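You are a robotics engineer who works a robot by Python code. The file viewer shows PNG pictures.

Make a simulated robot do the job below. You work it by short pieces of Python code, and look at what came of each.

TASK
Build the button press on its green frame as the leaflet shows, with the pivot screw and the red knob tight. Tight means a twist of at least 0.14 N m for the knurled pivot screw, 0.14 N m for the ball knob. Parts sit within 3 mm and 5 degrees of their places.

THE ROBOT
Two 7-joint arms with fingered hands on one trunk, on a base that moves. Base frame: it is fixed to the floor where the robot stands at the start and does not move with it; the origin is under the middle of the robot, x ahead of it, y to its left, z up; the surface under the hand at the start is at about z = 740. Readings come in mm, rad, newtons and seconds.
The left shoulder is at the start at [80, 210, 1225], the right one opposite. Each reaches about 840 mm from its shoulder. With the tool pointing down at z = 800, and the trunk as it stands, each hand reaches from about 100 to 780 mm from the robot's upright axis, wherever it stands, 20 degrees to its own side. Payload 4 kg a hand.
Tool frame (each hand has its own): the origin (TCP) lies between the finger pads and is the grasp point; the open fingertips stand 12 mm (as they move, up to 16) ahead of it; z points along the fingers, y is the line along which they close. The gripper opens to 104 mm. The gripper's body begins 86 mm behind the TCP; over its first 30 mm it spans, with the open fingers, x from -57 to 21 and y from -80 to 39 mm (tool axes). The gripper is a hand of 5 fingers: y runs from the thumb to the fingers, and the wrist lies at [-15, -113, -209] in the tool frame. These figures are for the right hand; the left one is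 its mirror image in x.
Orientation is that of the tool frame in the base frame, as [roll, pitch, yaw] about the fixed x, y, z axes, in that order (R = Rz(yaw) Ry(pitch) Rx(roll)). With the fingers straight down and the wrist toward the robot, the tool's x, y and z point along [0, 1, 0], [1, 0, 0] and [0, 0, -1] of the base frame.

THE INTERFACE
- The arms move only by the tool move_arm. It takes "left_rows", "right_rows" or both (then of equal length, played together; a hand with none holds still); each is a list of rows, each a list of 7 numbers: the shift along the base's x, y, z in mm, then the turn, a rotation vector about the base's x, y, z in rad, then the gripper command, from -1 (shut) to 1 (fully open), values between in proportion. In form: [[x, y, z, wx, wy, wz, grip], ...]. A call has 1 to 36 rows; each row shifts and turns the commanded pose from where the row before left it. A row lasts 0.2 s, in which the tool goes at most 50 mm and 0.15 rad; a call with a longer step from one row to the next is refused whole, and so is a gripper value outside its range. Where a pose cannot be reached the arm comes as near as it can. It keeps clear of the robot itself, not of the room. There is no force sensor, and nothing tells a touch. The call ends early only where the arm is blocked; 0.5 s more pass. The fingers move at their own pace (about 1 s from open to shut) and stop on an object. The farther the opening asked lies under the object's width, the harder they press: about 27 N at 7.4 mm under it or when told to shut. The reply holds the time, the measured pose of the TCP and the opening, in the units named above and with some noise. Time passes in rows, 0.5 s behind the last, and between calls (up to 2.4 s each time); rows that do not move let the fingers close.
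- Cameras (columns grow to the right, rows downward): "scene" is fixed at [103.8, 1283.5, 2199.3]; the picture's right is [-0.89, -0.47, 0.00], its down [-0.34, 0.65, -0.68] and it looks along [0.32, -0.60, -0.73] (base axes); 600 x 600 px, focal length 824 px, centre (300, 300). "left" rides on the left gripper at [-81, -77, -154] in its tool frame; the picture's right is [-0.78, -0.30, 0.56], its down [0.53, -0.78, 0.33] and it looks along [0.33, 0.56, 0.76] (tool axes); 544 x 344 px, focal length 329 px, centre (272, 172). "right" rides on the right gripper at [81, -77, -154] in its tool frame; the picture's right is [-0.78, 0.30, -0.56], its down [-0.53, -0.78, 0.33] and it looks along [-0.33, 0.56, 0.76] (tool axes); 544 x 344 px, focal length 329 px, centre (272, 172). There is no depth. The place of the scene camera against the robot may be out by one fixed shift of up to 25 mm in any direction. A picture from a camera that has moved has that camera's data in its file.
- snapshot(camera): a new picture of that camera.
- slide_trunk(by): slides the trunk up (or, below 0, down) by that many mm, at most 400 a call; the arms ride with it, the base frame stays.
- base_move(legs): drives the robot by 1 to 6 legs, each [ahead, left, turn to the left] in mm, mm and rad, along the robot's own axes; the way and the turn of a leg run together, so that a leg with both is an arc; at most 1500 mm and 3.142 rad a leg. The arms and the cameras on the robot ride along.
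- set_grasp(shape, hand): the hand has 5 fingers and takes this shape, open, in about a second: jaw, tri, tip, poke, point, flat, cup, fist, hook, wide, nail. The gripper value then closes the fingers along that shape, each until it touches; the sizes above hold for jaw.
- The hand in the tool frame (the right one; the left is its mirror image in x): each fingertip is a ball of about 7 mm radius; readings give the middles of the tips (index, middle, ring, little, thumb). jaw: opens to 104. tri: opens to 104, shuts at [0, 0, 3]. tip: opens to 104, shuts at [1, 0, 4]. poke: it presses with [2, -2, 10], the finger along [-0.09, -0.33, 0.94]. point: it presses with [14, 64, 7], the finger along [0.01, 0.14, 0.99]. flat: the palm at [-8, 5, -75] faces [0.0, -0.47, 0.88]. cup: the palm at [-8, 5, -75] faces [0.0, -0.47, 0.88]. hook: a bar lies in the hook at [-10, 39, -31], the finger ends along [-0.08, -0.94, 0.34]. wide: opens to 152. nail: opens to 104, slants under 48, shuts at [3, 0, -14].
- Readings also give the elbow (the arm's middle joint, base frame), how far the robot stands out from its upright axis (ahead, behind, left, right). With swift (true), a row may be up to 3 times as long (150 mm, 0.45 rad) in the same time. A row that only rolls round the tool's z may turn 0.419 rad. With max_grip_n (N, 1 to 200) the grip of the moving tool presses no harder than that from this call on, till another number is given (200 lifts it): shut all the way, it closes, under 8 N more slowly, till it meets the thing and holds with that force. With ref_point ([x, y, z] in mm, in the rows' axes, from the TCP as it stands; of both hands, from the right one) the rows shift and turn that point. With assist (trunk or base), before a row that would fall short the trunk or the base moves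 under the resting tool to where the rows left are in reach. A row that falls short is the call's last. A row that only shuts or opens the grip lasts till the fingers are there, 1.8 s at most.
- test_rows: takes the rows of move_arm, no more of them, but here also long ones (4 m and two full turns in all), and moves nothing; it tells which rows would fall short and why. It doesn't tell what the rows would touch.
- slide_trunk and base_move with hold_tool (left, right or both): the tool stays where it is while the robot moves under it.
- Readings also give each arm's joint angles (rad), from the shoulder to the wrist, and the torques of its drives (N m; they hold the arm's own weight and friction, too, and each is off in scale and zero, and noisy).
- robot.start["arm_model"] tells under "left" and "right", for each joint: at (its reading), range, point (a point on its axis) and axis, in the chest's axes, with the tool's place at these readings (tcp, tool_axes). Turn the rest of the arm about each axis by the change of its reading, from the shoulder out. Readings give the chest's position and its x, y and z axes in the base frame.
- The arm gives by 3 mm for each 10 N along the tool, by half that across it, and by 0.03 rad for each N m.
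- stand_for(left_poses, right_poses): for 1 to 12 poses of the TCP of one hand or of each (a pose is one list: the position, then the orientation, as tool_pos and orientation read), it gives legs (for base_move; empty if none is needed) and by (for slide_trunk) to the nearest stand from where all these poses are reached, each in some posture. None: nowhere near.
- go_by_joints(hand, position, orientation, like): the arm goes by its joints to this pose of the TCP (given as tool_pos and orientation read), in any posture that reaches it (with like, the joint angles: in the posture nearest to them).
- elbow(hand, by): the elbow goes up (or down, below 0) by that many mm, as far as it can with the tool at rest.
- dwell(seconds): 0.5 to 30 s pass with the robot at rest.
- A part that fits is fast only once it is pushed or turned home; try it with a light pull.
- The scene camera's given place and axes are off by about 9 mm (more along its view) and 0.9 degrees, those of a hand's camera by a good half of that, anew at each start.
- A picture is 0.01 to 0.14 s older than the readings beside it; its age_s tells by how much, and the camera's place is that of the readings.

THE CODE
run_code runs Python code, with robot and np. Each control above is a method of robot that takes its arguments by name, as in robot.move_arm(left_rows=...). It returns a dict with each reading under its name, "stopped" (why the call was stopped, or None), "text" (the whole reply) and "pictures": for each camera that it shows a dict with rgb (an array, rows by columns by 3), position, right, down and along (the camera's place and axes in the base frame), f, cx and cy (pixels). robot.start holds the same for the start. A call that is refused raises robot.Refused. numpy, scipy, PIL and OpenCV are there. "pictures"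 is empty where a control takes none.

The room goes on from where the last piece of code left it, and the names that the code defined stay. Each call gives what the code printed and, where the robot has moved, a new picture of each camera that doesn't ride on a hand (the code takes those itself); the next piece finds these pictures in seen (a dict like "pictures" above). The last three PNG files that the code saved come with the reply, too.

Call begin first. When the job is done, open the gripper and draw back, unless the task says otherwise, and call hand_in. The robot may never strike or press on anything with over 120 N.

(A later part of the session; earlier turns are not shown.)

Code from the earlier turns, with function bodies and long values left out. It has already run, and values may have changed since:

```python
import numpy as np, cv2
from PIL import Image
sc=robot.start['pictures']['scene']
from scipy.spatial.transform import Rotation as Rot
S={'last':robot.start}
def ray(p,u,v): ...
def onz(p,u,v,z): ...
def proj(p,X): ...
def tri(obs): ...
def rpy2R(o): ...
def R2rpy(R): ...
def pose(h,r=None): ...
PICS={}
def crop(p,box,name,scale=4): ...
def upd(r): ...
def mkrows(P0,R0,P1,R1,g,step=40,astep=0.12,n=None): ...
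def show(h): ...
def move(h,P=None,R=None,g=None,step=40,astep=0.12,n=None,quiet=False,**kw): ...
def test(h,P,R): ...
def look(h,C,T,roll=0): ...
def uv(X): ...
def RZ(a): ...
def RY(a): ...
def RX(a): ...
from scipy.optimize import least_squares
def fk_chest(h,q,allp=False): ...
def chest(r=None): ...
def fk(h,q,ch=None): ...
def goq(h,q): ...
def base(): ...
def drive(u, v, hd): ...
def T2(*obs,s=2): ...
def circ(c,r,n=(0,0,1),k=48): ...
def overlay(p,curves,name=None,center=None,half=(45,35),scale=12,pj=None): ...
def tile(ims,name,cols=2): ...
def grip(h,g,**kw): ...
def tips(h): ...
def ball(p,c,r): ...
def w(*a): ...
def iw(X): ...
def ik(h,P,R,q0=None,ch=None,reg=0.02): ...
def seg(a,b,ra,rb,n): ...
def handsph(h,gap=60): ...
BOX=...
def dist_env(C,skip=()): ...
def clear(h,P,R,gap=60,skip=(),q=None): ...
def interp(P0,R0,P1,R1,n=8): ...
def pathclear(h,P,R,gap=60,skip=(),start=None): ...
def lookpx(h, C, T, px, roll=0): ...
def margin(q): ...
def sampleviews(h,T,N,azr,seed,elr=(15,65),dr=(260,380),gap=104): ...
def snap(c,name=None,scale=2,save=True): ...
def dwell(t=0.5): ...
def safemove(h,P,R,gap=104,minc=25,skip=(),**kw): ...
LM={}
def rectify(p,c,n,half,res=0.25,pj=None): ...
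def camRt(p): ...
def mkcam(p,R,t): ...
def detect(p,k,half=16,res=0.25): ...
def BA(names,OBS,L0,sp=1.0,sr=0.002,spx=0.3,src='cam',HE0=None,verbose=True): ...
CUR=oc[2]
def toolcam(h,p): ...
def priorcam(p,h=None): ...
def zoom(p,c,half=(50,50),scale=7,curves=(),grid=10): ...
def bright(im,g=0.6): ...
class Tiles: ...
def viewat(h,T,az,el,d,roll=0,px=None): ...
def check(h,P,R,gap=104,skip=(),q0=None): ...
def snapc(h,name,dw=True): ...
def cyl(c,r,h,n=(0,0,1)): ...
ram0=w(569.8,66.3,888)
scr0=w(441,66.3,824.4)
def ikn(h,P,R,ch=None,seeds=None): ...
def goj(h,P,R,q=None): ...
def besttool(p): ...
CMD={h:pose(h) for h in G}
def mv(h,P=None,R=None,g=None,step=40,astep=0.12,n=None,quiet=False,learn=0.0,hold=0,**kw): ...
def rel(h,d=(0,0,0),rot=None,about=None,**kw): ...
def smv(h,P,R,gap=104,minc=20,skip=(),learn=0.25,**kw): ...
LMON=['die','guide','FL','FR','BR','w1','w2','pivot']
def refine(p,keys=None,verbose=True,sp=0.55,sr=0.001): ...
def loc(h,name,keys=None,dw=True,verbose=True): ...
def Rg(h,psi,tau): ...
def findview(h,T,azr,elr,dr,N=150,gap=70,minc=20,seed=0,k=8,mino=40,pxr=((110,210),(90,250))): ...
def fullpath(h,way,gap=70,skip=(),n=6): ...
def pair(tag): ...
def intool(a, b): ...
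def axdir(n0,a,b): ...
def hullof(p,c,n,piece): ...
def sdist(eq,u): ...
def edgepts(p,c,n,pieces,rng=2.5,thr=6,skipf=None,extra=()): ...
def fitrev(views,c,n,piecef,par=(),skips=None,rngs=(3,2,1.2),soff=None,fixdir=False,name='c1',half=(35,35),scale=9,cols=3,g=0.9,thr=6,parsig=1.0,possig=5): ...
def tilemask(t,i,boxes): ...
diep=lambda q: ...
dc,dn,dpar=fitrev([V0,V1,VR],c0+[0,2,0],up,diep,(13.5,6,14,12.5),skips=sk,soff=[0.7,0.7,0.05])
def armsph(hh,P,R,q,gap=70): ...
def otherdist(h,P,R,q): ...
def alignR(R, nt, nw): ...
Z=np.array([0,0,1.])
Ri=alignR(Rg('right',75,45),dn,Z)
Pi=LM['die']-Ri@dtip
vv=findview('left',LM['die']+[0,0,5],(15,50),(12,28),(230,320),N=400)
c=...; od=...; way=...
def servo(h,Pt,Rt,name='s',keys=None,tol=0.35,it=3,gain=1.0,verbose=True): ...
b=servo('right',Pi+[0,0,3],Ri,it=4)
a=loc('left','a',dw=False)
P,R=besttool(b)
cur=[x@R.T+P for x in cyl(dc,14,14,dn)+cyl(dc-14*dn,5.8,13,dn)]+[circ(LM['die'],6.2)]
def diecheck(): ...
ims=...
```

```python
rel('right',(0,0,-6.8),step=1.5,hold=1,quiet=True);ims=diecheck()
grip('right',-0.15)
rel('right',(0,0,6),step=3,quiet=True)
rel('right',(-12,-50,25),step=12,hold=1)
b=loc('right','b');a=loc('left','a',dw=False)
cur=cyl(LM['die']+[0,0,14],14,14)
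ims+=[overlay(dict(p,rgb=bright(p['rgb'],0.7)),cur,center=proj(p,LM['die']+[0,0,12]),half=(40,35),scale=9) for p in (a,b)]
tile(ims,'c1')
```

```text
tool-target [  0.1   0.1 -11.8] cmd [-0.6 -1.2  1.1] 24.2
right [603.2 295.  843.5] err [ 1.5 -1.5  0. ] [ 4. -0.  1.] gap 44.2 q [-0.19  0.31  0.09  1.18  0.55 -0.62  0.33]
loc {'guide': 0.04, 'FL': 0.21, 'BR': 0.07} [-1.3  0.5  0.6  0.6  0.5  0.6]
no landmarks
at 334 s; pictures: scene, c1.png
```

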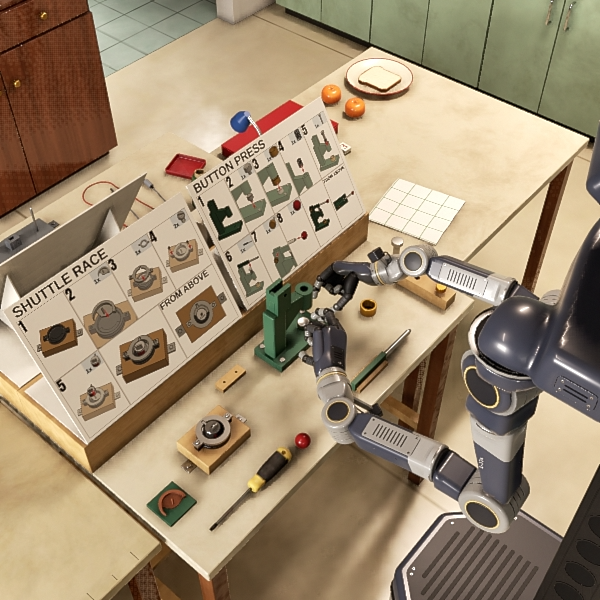

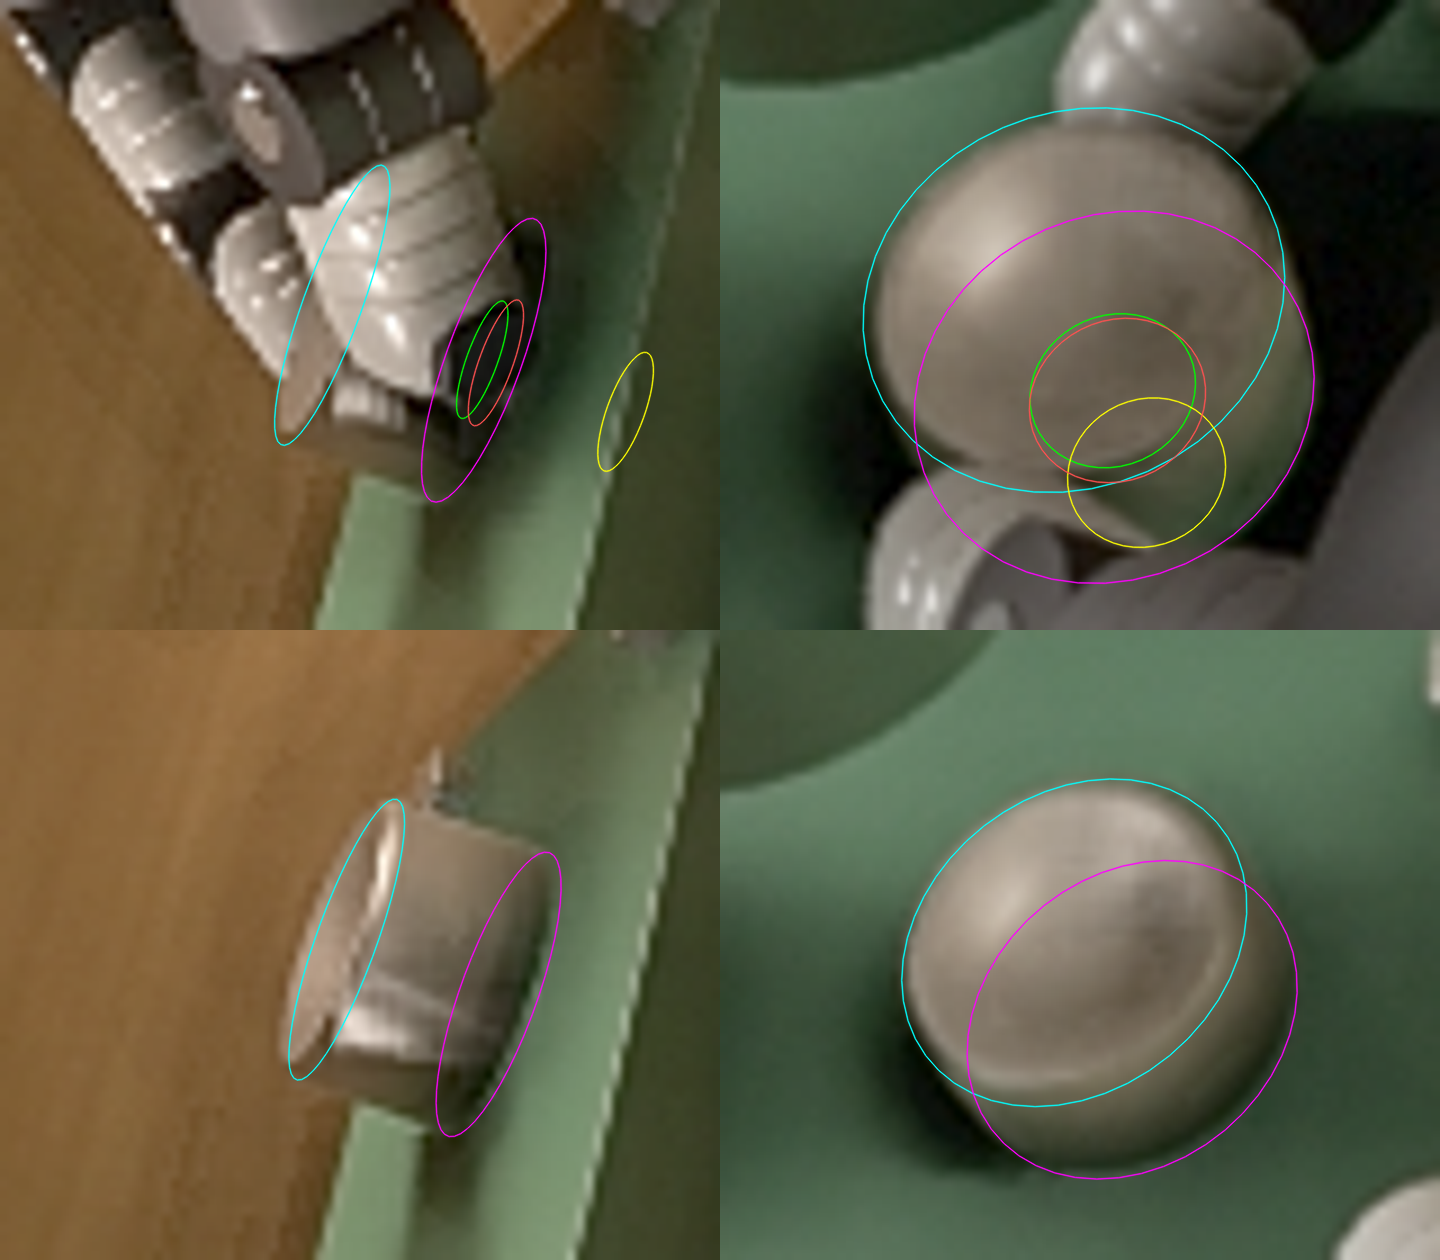

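```python
LMON.remove('die')
col0=w(544.4,204.1,801.5)
Rc=Rg('right',55,45);Pc=col0-[0,0,8.5]-3.3*Rc[:,2]
check('right',Pc,Rc,gap=56,skip=('collar','table'))
grip('right',0.1)
smv('right',Pc+w(0,0,60),Rc,gap=56,minc=15,skip=('frame',))
mv('right',Pc+w(0,0,22),Rc,step=15,hold=1,learn=0.3)
p=loc('right','a');P,R=besttool(p);print(iw(P-CMD['right'][0]))
colp=lambda q:[[(0,q[0]-0.6),(0.6,q[0]),(q[1]-0.6,q[0]),(q[1],q[0]-0.6)]]
t=Tiles([p,'lv1','lv2','lv3','k1'],col0-[0,0,11],half=(35,35),scale=8,cols=3,g=0.9,curves=cyl(col0,18.5,22),name=None)
cc,cn,cpar=fitrev([p,CUR['lv1'],CUR['lv2'],CUR['lv3'],CUR['k1']],col0,Z,colp,(18.5,22),fixdir=True,soff=[0.3,0.4,0.4,0.4,0.6],scale=8);print(iw(cc))
```

```text
[543. 202. 795.] ik 0.0 0.0 [-0.18  0.02  0.12  1.36  0.16 -0.41  0.83] mg 1.17 (19.4, 'rack') path (19.4, 'rack') other 154
right [545.2 199.1 853.7] err [ 2.1 -3.1 -1.6] [4. 1. 2.] gap 56.7 q [-0.22  0.01  0.18  1.56  0.14 -0.61  0.85]
right [543.  201.2 817.8] err [-0.1 -1.   0.5] [2. 2. 3.] gap 56.7 q [-0.22  0.    0.17  1.45  0.17 -0.49  0.83]
loc {'FR': 0.01} [ 0.1  0.1  0.1  0.1 -0.1  0. ]
[-0.988 -0.884  0.367]
c [575.774  82.106 801.102] n [0. 0. 1.] par [18.882 22.444] off [-0.1 -0.4 -0.3  0.3  0.3  0.   0.9  0.1 -0.2  1.2]
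[545.066 202.879 801.102]
at 338 s; pictures: scene, c1.png
```

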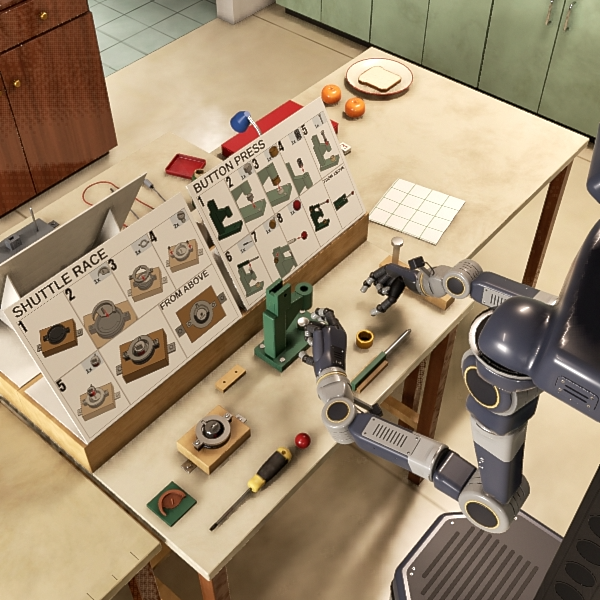

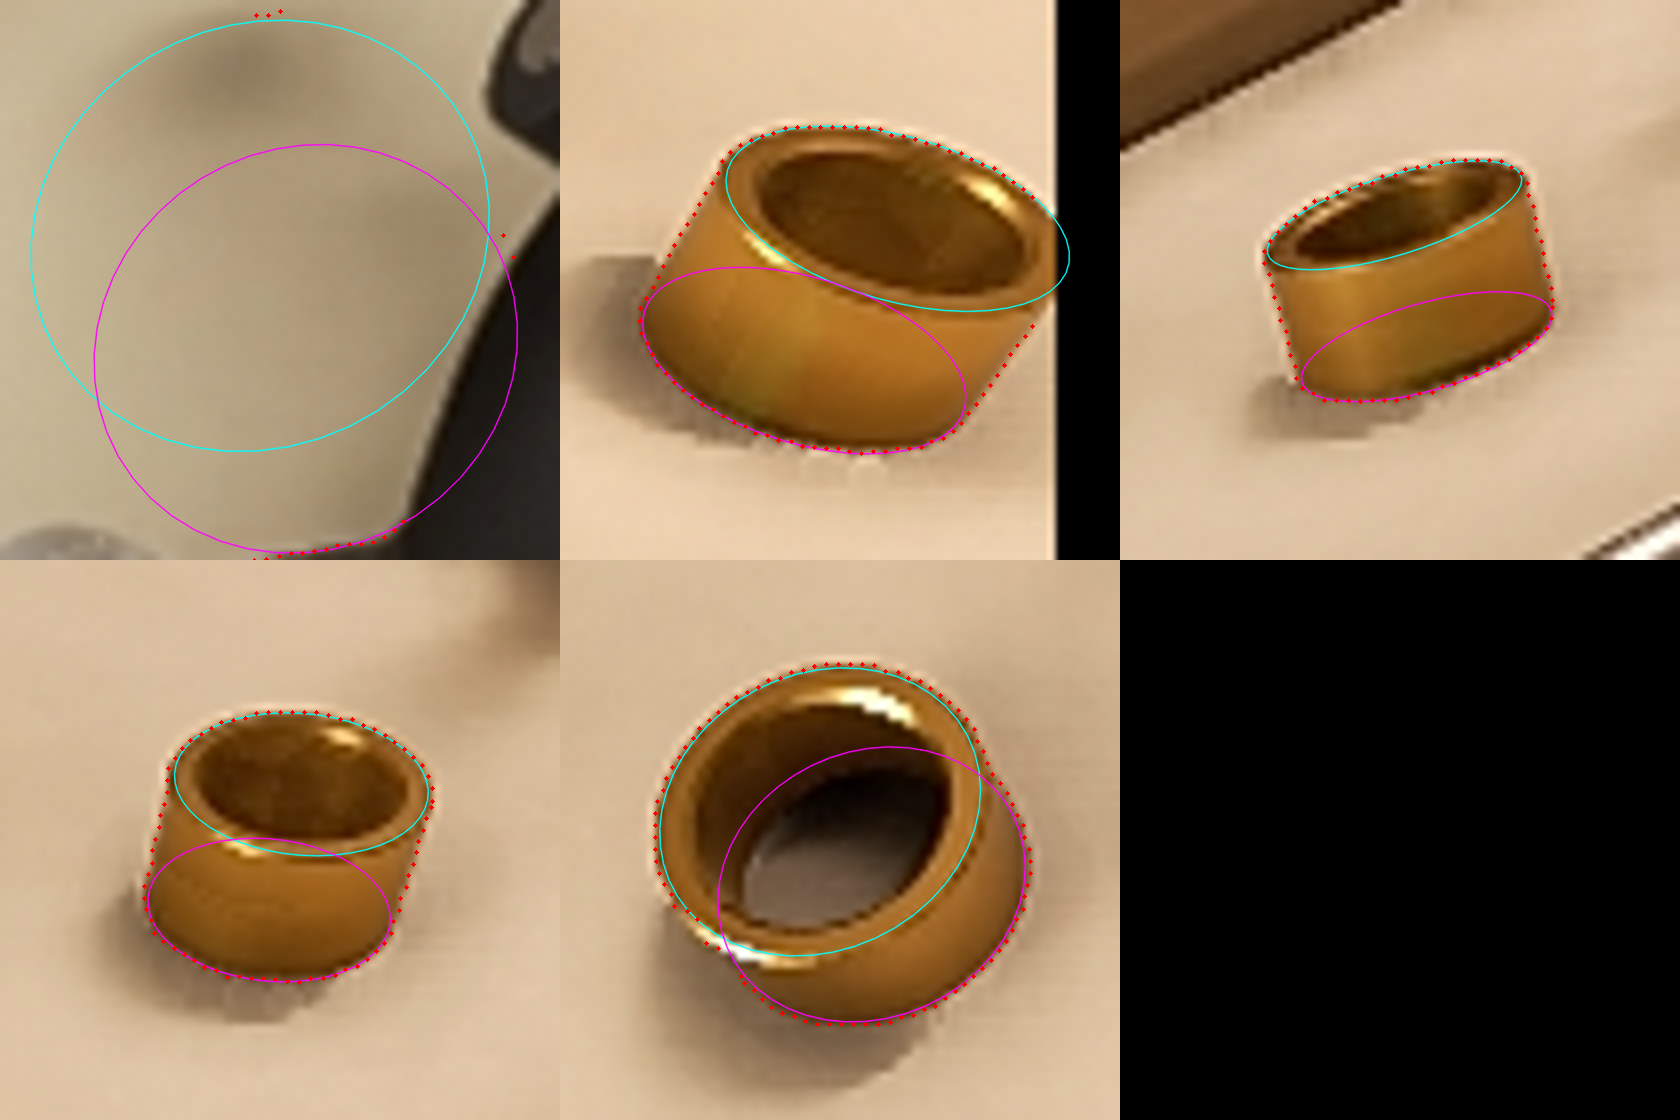

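```python
Image.fromarray(PICS['a']['rgb']).resize((1088,688),Image.LANCZOS).save('c2.png')
crop(seen['scene'],(300,250,450,400),'c3',6)
rel('right',(0,0,70),step=20,hold=1,learn=0.3)
p=loc('right','a');Image.fromarray(p['rgb']).resize((1088,688),Image.LANCZOS).save('c1.png')
```

```text
right [543.3 201.8 884.9] err [ 0.2 -0.1 -2.6] [2. 2. 2.] gap 56.7 q [-0.22  0.02  0.16  1.66  0.11 -0.72  0.9 ]
loc {'FR': 0.09} [ 0.2  0.9  0.4  0.5 -0.2  0.2]
at 340 s; pictures: scene, c2.png, c3.png, c1.png
```

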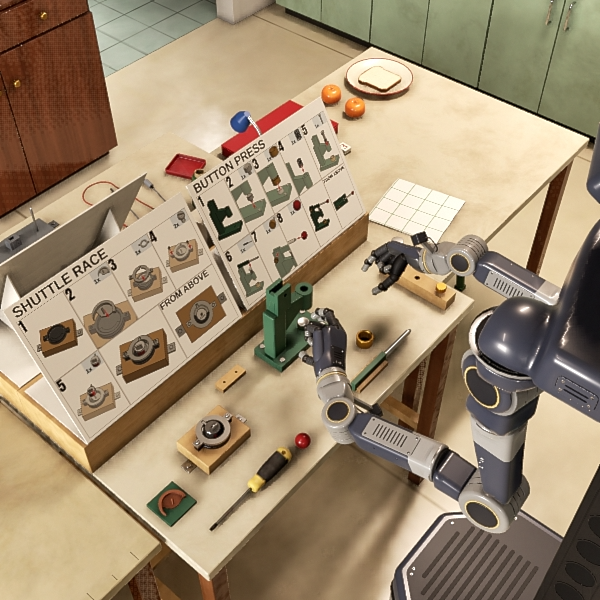

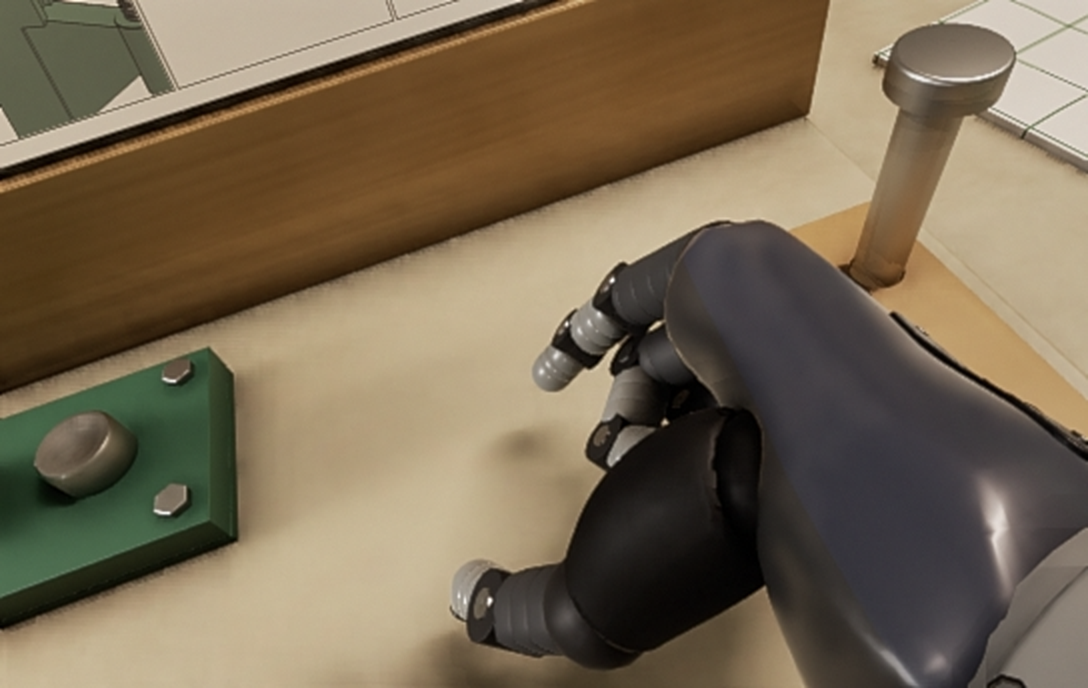

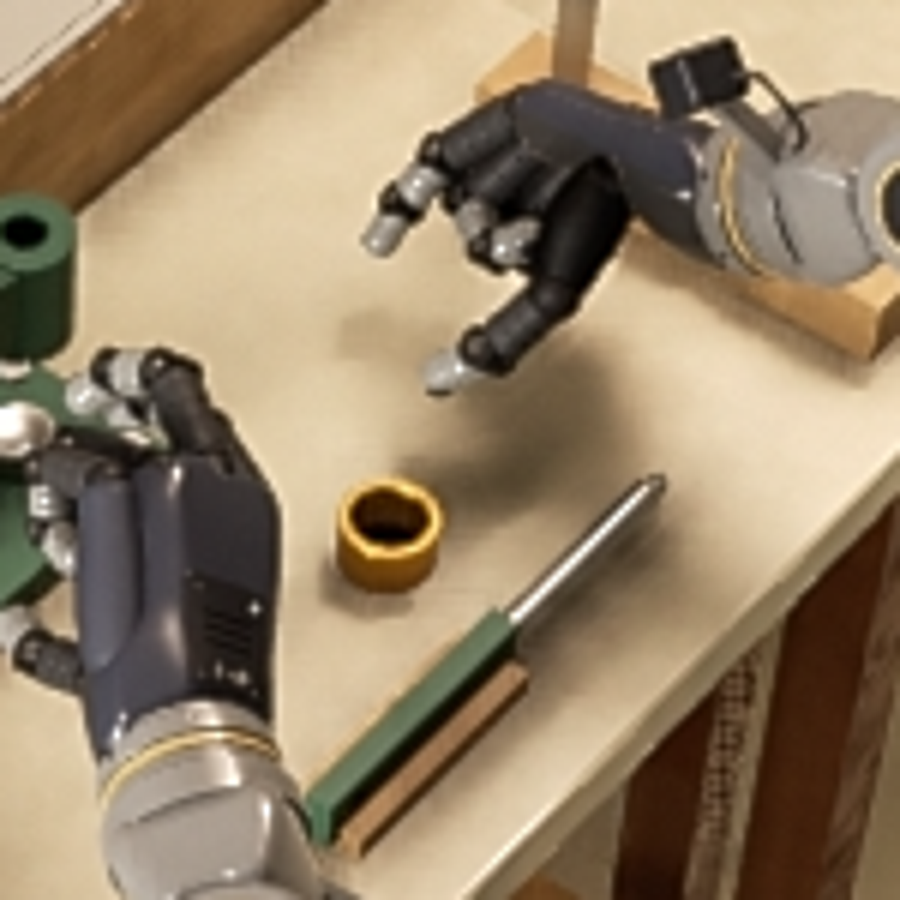

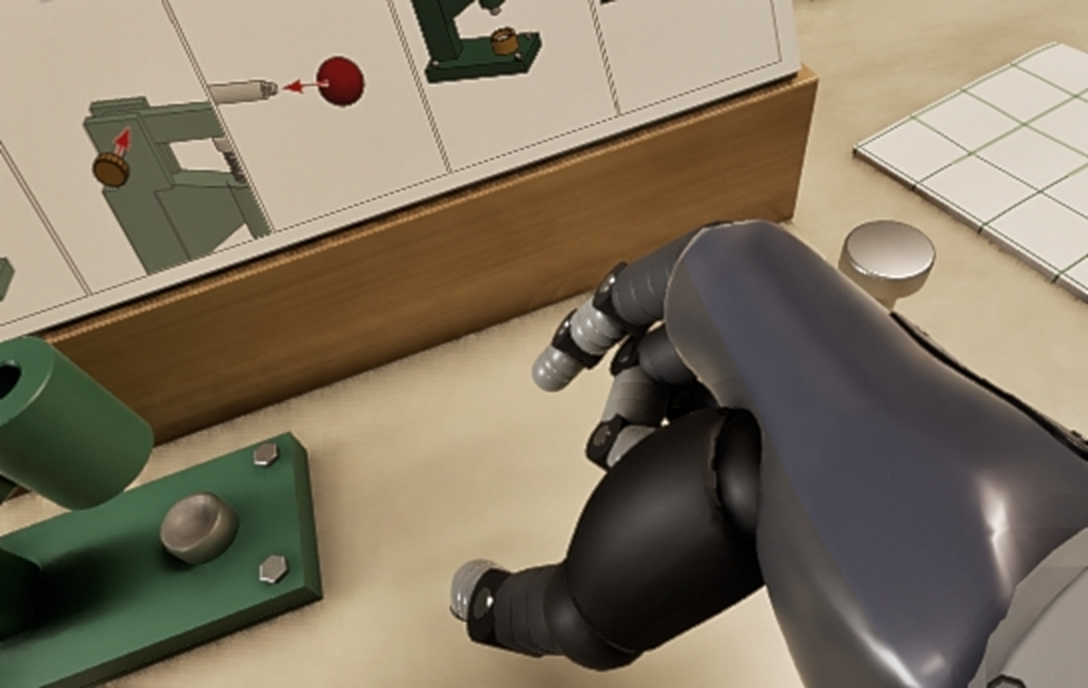

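```python
# calibrate the scene camera on known points
obj=np.array([LM['guide'],LM['die'],ram0,scr0,w(509.3,349.5,809.5),w(410.3,46,809.5),LM['FL'],LM['FR'],LM['w1'],LM['w2'],LM['pivot'],w(429.7,199.5,795)])
pix=np.array([(420,443),(419,630),(886,205),(1107,433),(603,737),(1181,466),(312,797),(511,620),(21,910),(80,859),(326,475),(950,650)])/5+[220,200]
R0,t0=camRt(sc)
fsc=lambda x:mkcam(sc,Rot.from_rotvec(x[3:]*0.015).as_matrix()@R0,t0+x[:3]*20)
x=least_squares(lambda x:np.r_[(proj(fsc(x),obj)-pix).ravel()/0.4,x],np.zeros(6),loss='soft_l1').x;SC=fsc(x);print(x,(proj(SC,obj)-pix).round(1).ravel())
def scn():
    p=robot.snapshot(camera='scene')['pictures']['scene'];return mkcam(p,*camRt(SC))
g0=onz(SC,300+390/6,250+515/6,801.3);print(iw(g0))
ns=[]
smv('right',g0+w(-30,-90,110),Rg('right',55,40),gap=56)
loc('right','e0')
smv('right',g0+w(-60,-60,80),Rg('right',40,45),gap=56)
loc('right','e1')
cc,cn,cpar=fitrev([CUR['e0'],CUR['e1']],g0,Z,colp,(18.85,22.3),fixdir=True,soff=[0.4,0.4],rngs=(6,3,1.5),scale=8,half=(45,45),parsig=0.1);print(iw(cc))
```

```text
[-0.083  0.162 -1.09  -0.491 -0.269  0.732] [ 0.   0.1 -0.1  0.2  0.6  0.1 -0.4 -0.2 -0.4  0.1  0.1 -0.9 -0.1  0.1 -0.1 -0.   0.1 -0.1  0.  -0.1  0.2 -0.   0.   0.4]
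[492.93  282.212 801.3  ]
right [463.1 194.5 911.8] err [0.2 2.3 0.5] [-4.  1. -4.] gap 56.7 q [-0.24 -0.21  0.12  1.99 -0.02 -0.87  1.  ]
loc {'guide': 0.69, 'FR': 0.27} [-0.9  1.6 -0.1  0.   0.3  1. ]
right [433.8 222.3 881.4] err [0.9 0.1 0.1] [-3. -1.  0.] gap 56.7 q [-0.17 -0.34 -0.24  1.92 -0.7  -0.78  1.8 ]
loc {'FR': 0.15} [ 0.7  0.9  0.8  0.4 -0.7  0.4]
c [541.709 172.36  801.24 ] n [ 0. -0.  1.] par [18.831 22.31 ] off [-0.2 -0.   0.2 -0. ]
[492.556 283.804 801.24 ]
at 343 s; pictures: scene
```

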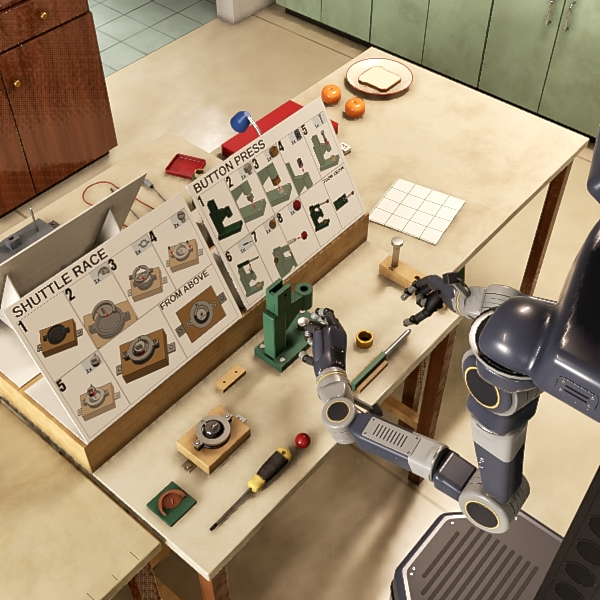

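```python
_cnt=[0]
def nm():
    _cnt[0]+=1;return 'p%d'%_cnt[0]
col0=w(492.6,283.8,801.3)
BOX['collar']=([473,265,776],[512,303,802]);BOX['spring']=([497,337,776],[522,362,810])
BOX['clutter']=([414,297,776],[446,408,807]);BOX['rod']=([422,198,776],[437,297,802.5])
for psi in [70,80,90,100]:
    Rc=Rg('right',psi,42);Pc=col0-[0,0,8.5]-3.3*Rc[:,2]
    check('right',Pc,Rc,gap=52,skip=('collar','table'))
```

```text
[492. 282. 795.] ik 0.0 0.0 [-0.16 -0.05 -0.07  1.45  0.25 -0.48  0.66] mg 1.10 (0.7, 'clutter') path (0.7, 'clutter') other 113
[492. 282. 795.] ik 0.0 0.0 [-0.03  0.   -0.1   1.4   0.62 -0.61  0.19] mg 1.15 (2.0, 'rod') path (2.0, 'rod') other 123
[493. 282. 795.] ik 0.0 0.0 [ 0.05  0.08 -0.1   1.33  0.81 -0.77 -0.1 ] mg 1.23 (3.1, 'rod') path (3.1, 'rod') other 132
[493. 282. 795.] ik 0.0 0.0 [ 0.06  0.17 -0.06  1.23  0.91 -0.94 -0.31] mg 1.07 (5.5, 'rod') path (5.2, 'rod') other 131
at 343 s; pictures: none, as the robot has not moved
```

```python
Rc=Rg('right',90,42);Pc=col0-[0,0,7.5]-3.3*Rc[:,2]
grip('right',0.02)
smv('right',Pc+w(0,0,60),Rc,gap=52,minc=15)
mv('right',Pc+w(0,0,20),Rc,step=15,hold=1,learn=0.3)
p=loc('right','a');P,R=besttool(p);print(iw(P-CMD['right'][0]))
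tp=tips('right')@R.T+P
overlay(p,cyl(col0,18.85,22.3)+[ball(p,tp[0],7),ball(p,tp[4],7)],nm(),half=(130,100),scale=4);
```

```text
right [490. 281. 857.] err [-2.6 -0.6  0.7] [ 5.  4. -0.] gap 52.7 q [-0.36  0.07  0.35  1.54  0.69 -0.95  0.04]
right [491.9 281.5 815.4] err [-0.7 -0.1 -0.9] [-3. -0. -2.] gap 52.7 q [-0.36  0.07  0.35  1.41  0.76 -0.84 -0.07]
loc {'FL': 0.18, 'FR': 0.2, 'w1': 0.06, 'w2': 0.06} [ 1.   0.2  1.1 -0.1 -0.5  0.2]
[0.022 0.846 0.517]
at 347 s; pictures: scene, p1.png
```

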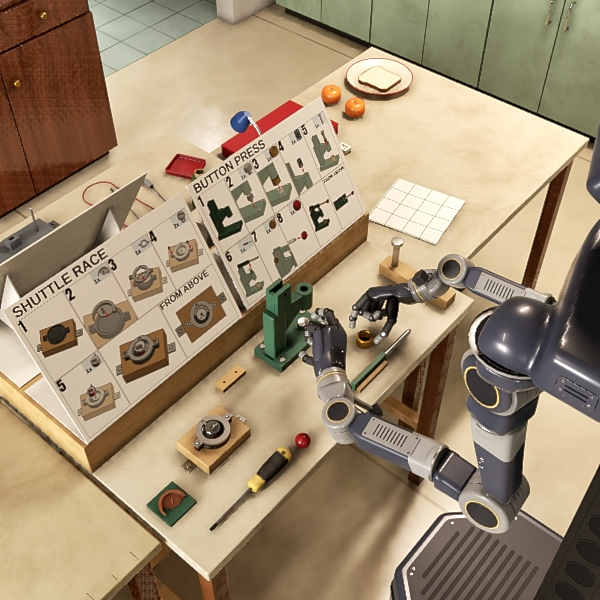

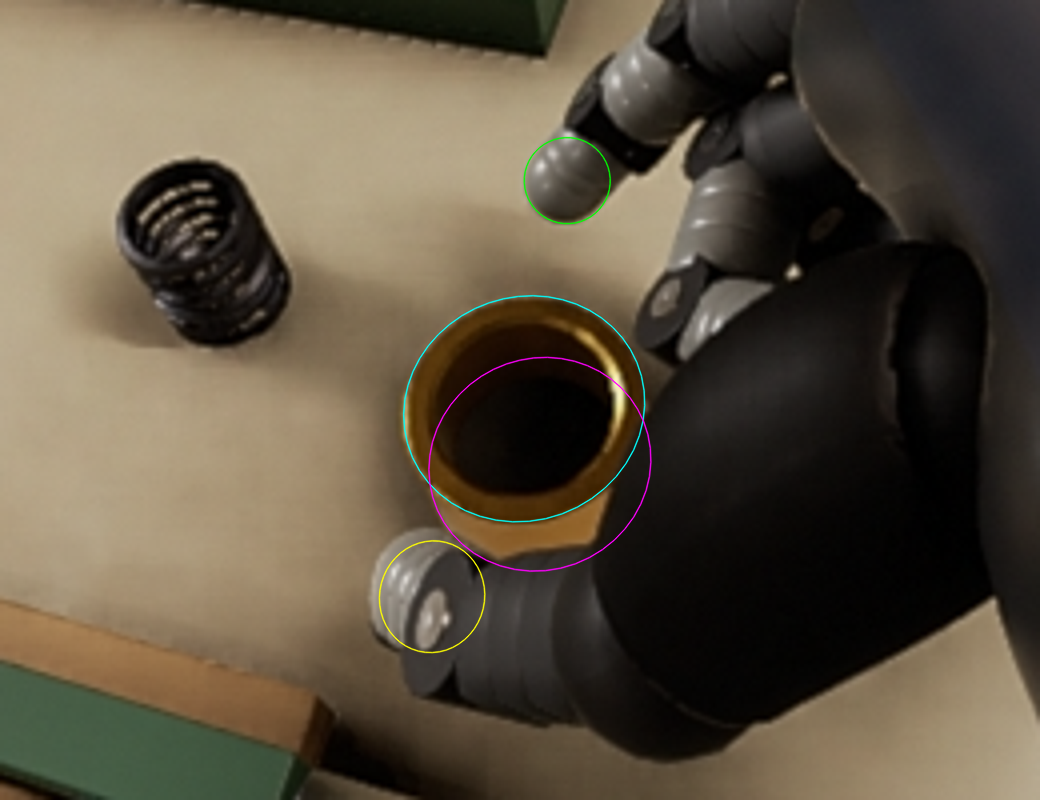

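```python
mv('right',Pc+w(0,-0.5,-0.3),Rc,step=6,hold=1)
grip('right',-1,max_grip_n=8);dwell(1.0)
p=loc('right','a');P,R=besttool(p);print(iw(P-Pc),S['last']['right_finger_gap'],tips('right')[[0,4]])
i1=overlay(p,cyl(col0,18.85,22.3),half=(55,55),scale=7)
cc0=R.T@(col0-P);cn0=R.T@Z
rel('right',(0,0,45),step=8,hold=1)
a,b=pair('c0');VR=toolcam('right',b);print(S['last']['right_finger_gap'])
i2=overlay(VR,cyl(cc0,18.85,22.3,cn0),half=(55,55),scale=7)
tile([i1,i2,overlay(intool(a,b),cyl(cc0,18.85,22.3,cn0),half=(55,55),scale=7)],nm(),3)
```

```text
right [492.1 281.6 798.4] err [-0.5  0.5  2.4] [-1. -3. -1.] gap 52.7 q [-0.35  0.08  0.35  1.34  0.8  -0.8  -0.14]
loc {'FL': 0.19, 'FR': 0.21, 'w1': 0.11, 'w2': 0.11} [ 0.9 -0.6  0.2 -1.   0.2 -0. ]
[ 0.451 -0.184  1.521] 32.1 [[ -0.6  21.4   4.2]
 [  0.6 -25.    2.5]]
right [491.9 279.8 841.5] err [-0.7 -1.3  0.5] [-3. -1. -0.] gap 32.0 q [-0.35  0.07  0.34  1.5   0.71 -0.91  0.  ]
32.0
at 353 s; pictures: scene
```

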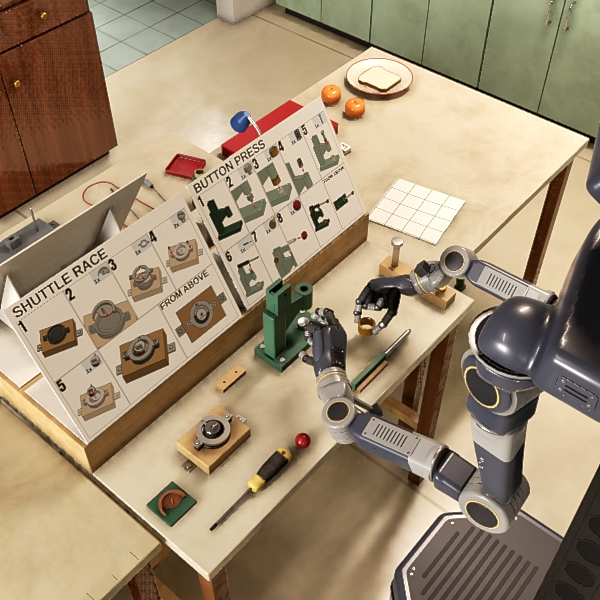

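```python
def tile(ims,name,cols=2):
    h=max(i.shape[0] for i in ims);w_=max(i.shape[1] for i in ims);rows=(len(ims)+cols-1)//cols
    out=np.zeros((rows*h,cols*w_,3),np.uint8)
    for k,i in enumerate(ims):out[(k//cols)*h:(k//cols)*h+i.shape[0],(k%cols)*w_:(k%cols)*w_+i.shape[1]]=i
    if max(out.shape)>1990:
        s=1990/max(out.shape);print('TILE SCALED',s);out=cv2.resize(out,None,fx=s,fy=s,interpolation=cv2.INTER_AREA)
    Image.fromarray(out).save(name+'.png')
Ri=alignR(Rg('right',75,42),cn0,Z)
Pi=LM['die']+[0,0,14]-Ri@(cc0-22.3*cn0)   # collar's bottom at the die's top
print(iw(Pi));check('right',Pi+[0,0,4],Ri,gap=34,skip=('frame',))
smv('right',Pi+w(-25,-65,8),Ri,gap=34,skip=('collar',),minc=12,step=20)
a,b=pair('c1');V0=intool(a,b)
smv('right',Pi+w(-25,-65,8),RZ(45)@Ri,gap=34,skip=('collar',),minc=12,step=20)
a,b=pair('c2');V1=intool(a,b);VR=toolcam('right',b)
t=Tiles([V0,V1,VR],cc0-cn0*11,half=(40,40),scale=8,cols=3,g=0.8,curves=cyl(cc0,18.85,22.3,cn0),name=nm())
```

```text
[614.849 344.892 832.192]
[615. 345. 836.] ik 0.0 0.0 [-0.5   0.44  0.37  1.06  0.26 -0.59  0.45] mg 1.02 (10.1, 'guide') path (5.8, 'guide') other 55
right [592.6 281.9 841. ] err [2.8 2.  0.8] [-5. -1.  4.] gap 32.1 q [-0.42  0.31  0.42  1.25  0.41 -0.72  0.29]
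right [588.7 279.8 840.6] err [-1.1 -0.1  0.4] [-1.  2. -4.] gap 32.1 q [-0.04  0.76  0.31  0.58  0.76 -1.27 -0.68]
at 357 s; pictures: scene, p3.png
```

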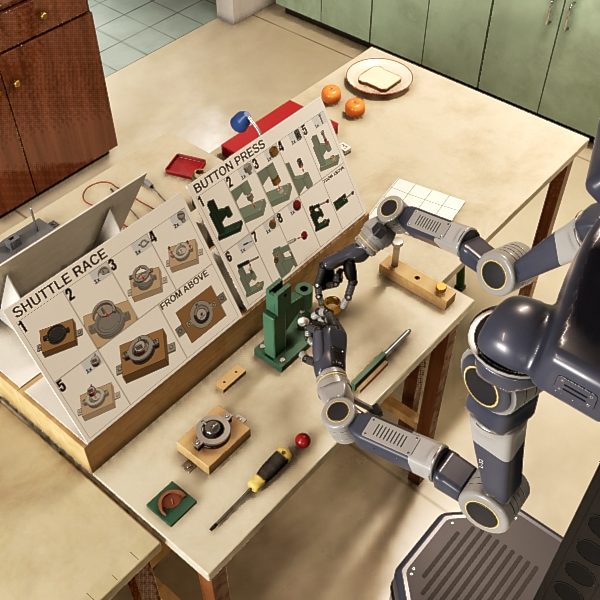

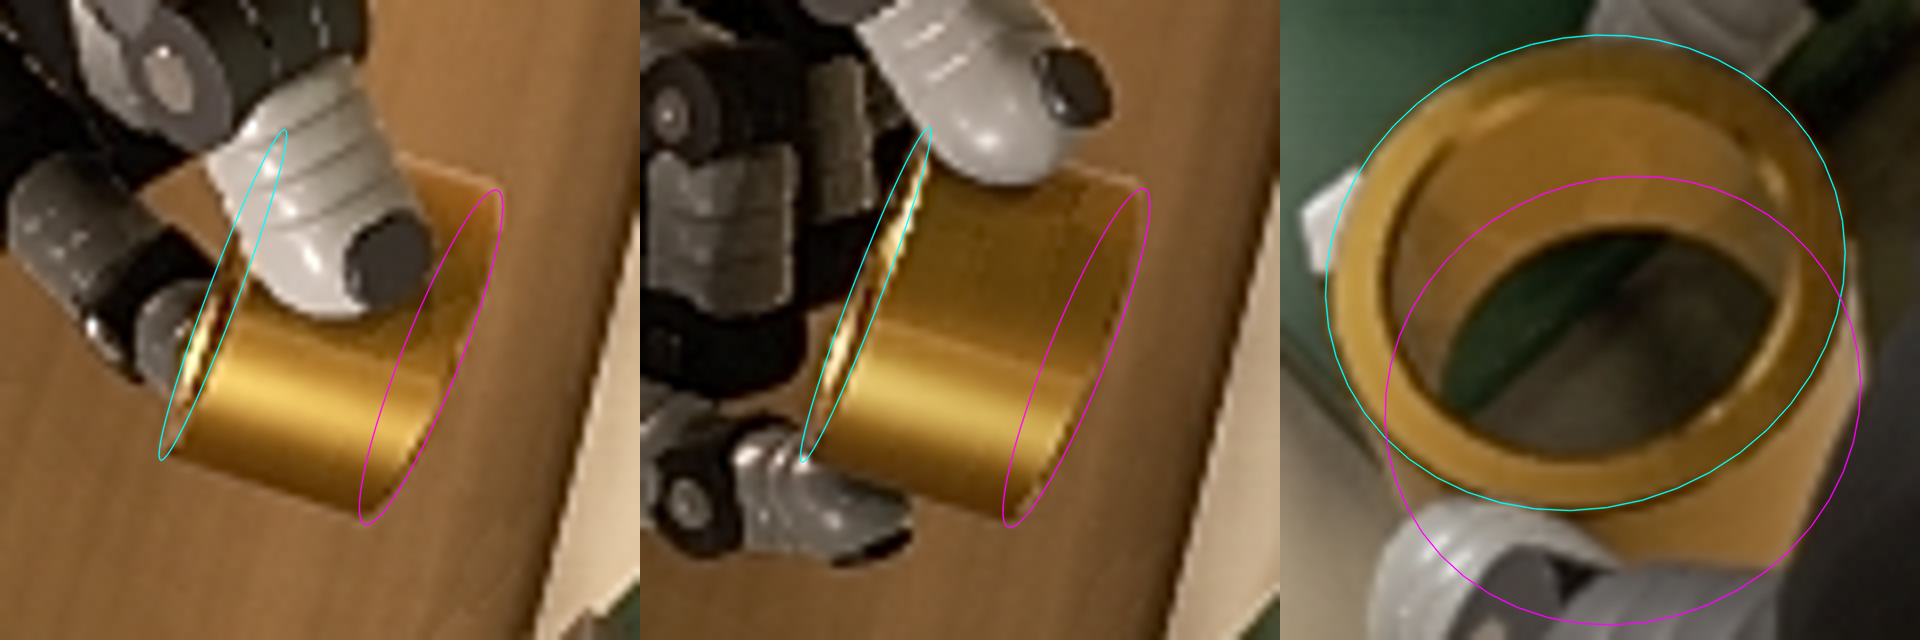

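```python
sk=[tilemask(t,0,[(0,0,400,170),(0,0,250,390)]),tilemask(t,1,[(640,0,1075,180),(640,0,930,560)]),tilemask(t,2,[(1280,150,1360,290),(1380,490,1920,640),(1830,350,1920,640),(1580,0,1830,90)])]
cc,cn,_=fitrev([V0,V1,VR],cc0,cn0,colp,(18.85,22.3),skips=sk,soff=[0.7,0.7,0.05],parsig=0.1,name=nm(),half=(40,40),scale=8,thr=4)
print(cc-cc0,np.degrees(np.arccos(cn@cn0)))
Ri=alignR(Rg('right',75,42),cn,Z);Pi=LM['die']+[0,0,14]-Ri@(cc-22.3*cn)
smv('right',Pi+w(-25,-65,6),Ri,gap=34,skip=('collar',),minc=12,step=20)
mv('right',Pi+w(-8,-35,5),Ri,step=12,hold=1,learn=0.3)
b=servo('right',Pi+w(-8,-35,4),Ri,it=2)
mv('right',CMD['right'][0]+w(8,35,0),step=8,hold=1)
b=servo('right',Pi+[0,0,3],Ri,it=3)
def colcheck():
    b=loc('right','b',verbose=False);a=loc('left','a',dw=False,verbose=False);P,R=besttool(b)
    print('tool-target',iw(P-Pi).round(1),'cmd',iw(P-CMD['right'][0]).round(1),S['last']['right_finger_gap'])
    cur=[x@R.T+P for x in cyl(cc,18.85,22.3,cn)+[circ(cc-22.3*cn,14.5,cn)]]+cyl(LM['die']+[0,0,14],14,14)
    return [overlay(dict(p,rgb=bright(p['rgb'],0.7)),cur,center=proj(p,LM['die']+[0,0,20]),half=(45,42),scale=9) for p in (a,b)]
tile(colcheck(),nm())
```

```text
c [ 4.172 -0.412 -1.575] n [ 0.676 -0.006 -0.737] par [18.656 22.26 ] off [ 0.1  0.1 -0.5  0.1 -0.   0. ]
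[ 0.037  0.03  -0.542] 0.8359092949384719
right [588.5 278.8 838.5] err [-1.4 -1.5  0.8] [-4. -4. -6.] gap 32.1 q [-0.41  0.29  0.39  1.25  0.43 -0.71  0.3 ]
right [606.6 309.8 836.3] err [-0.3 -0.4 -0.4] [-6.  1. -1.] gap 32.1 q [-0.44  0.37  0.38  1.15  0.36 -0.66  0.36]
loc {'guide': 0.15, 'FL': 0.16} [-0.1  1.5  2.1  0.5  0.   0.7]
 servo err [ 0.74 -0.07 -1.95] [ 5. -1.  3.]
loc {'guide': 0.14, 'FL': 0.13} [-0.   1.4  1.8  0.3 -0.   0.6]
 servo err [ 0.13 -0.3   0.63] [-7. -0. -5.]
right [616.  346.8 835.3] err [0.4 1.7 0.6] [ 3. -2.  4.] gap 32.2 q [-0.49  0.43  0.37  1.06  0.3  -0.6   0.43]
loc {'guide': 0.18, 'FL': 0.33} [-0.4 -0.2  1.2 -0.4  0.5  0.6]
 servo err [-0.25 -1.25 -1.12] [-7.  1. -7.]
loc {'guide': 0.07, 'FL': 0.19} [-1.3  0.5  0.1 -0.1  0.7  0.5]
 servo err [-0.21  0.91  0.14] [ 7. -3.  3.]
loc {'guide': 0.21, 'FL': 0.17} [ 1.1  1.2  1.7 -0.2 -0.1  0.5]
 servo err [-0.72 -0.48 -0.01] [-6. -2.  2.]
tool-target [0.7 0.5 2.9] cmd [0.5 1.  1. ] 32.9
at 366 s; pictures: scene, p4.png, p5.png
```

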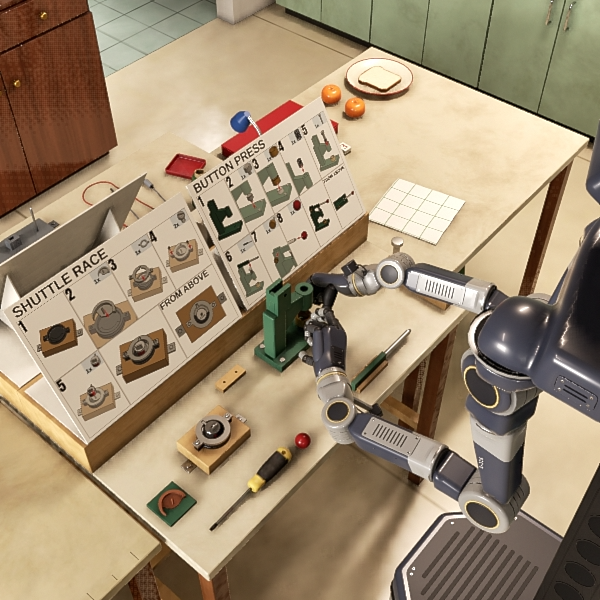

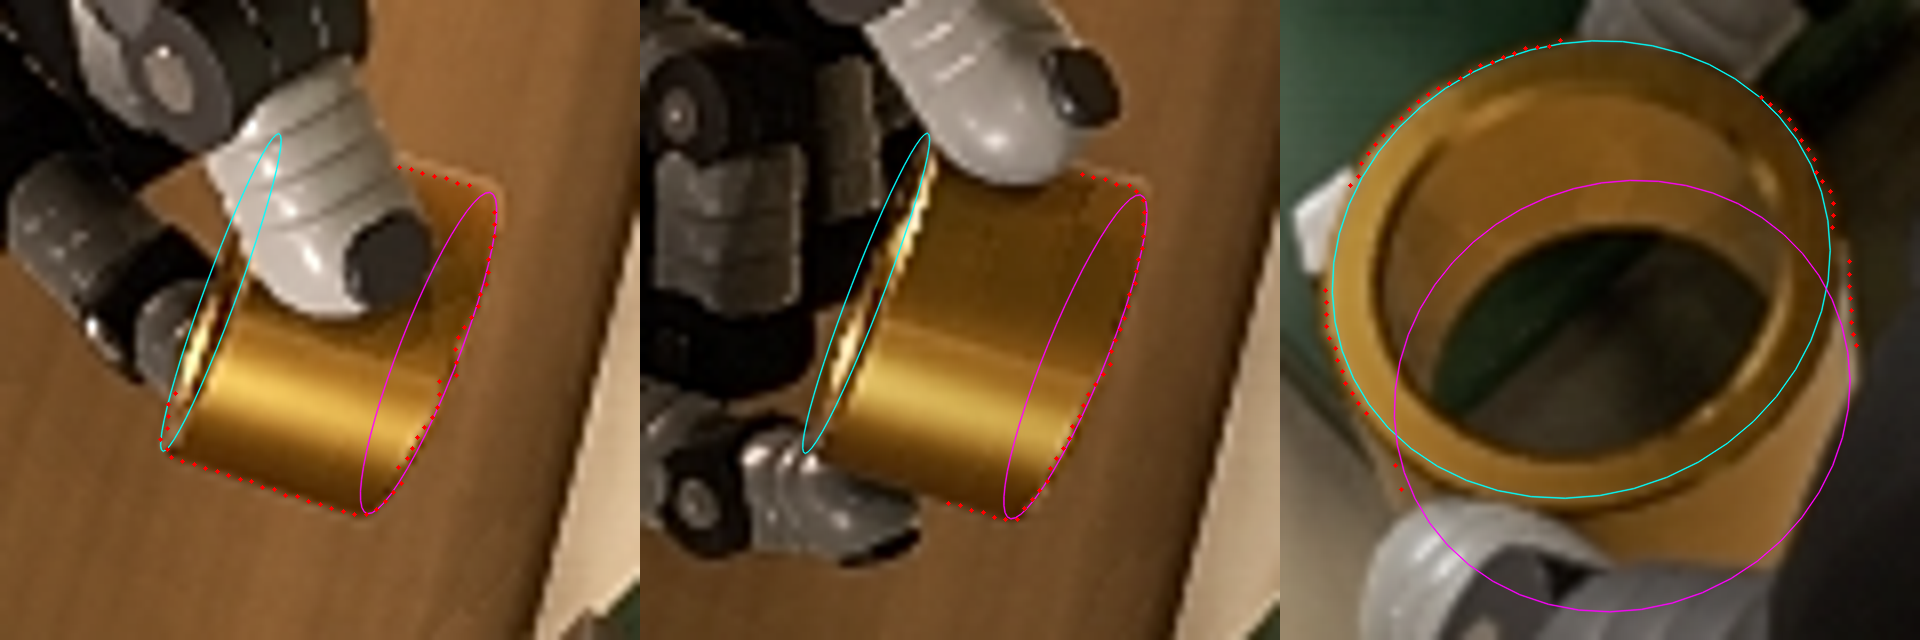

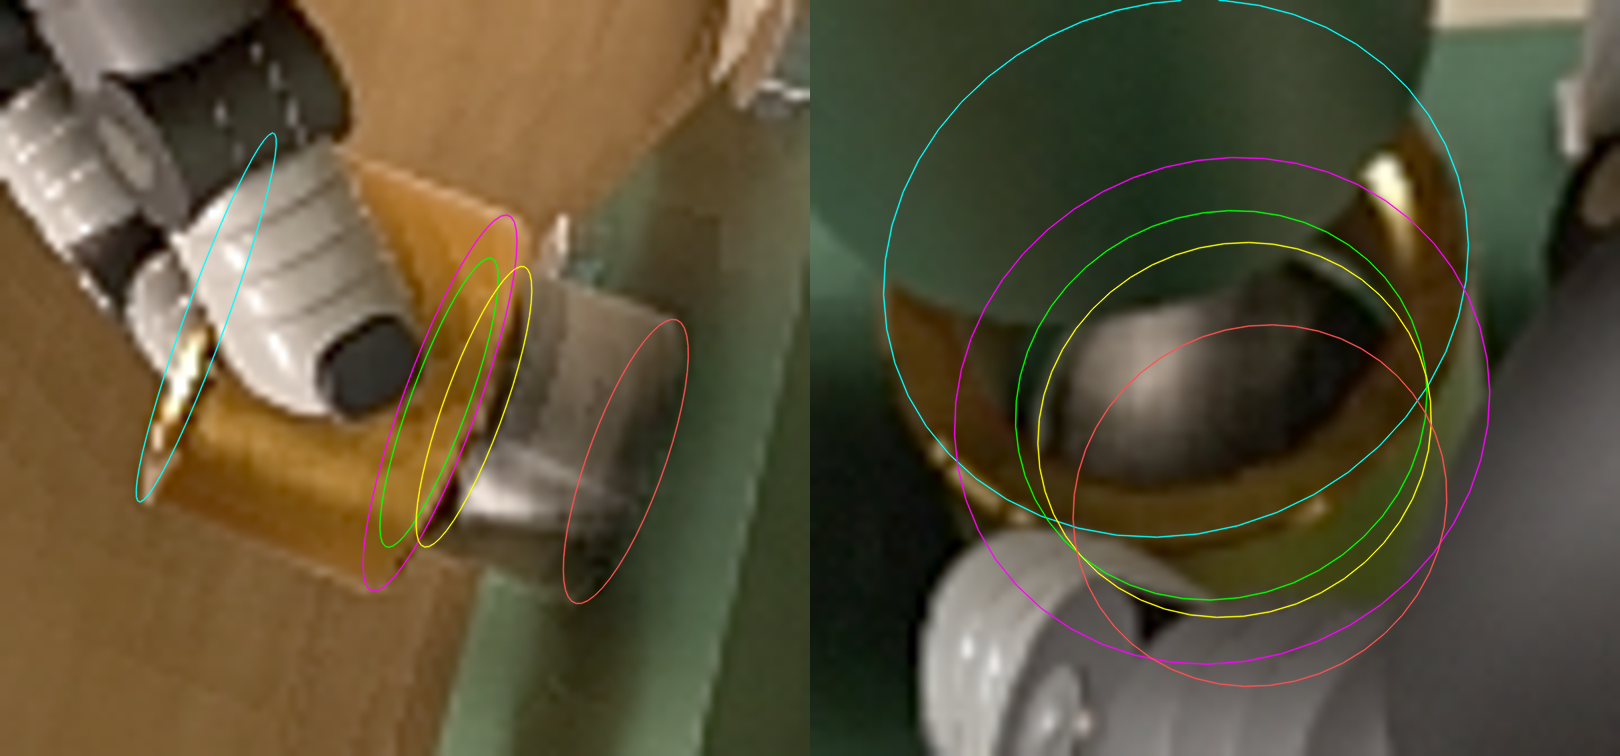

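```python
ims=[]
rel('right',(-0.5,-0.6,-4.5),step=1.5,hold=1,quiet=True);ims+=colcheck()
rel('right',(0,0,-4),step=1.5,hold=1,quiet=True);ims+=colcheck()
tile(ims,nm())
```

```text
tool-target [-0.6  0.1 -2.7] cmd [-0.3  1.2 -0.2] 33.2
tool-target [-0.3 -0.5 -5.8] cmd [-0.   0.6  0.8] 33.2
at 369 s; pictures: scene, p6.png
```

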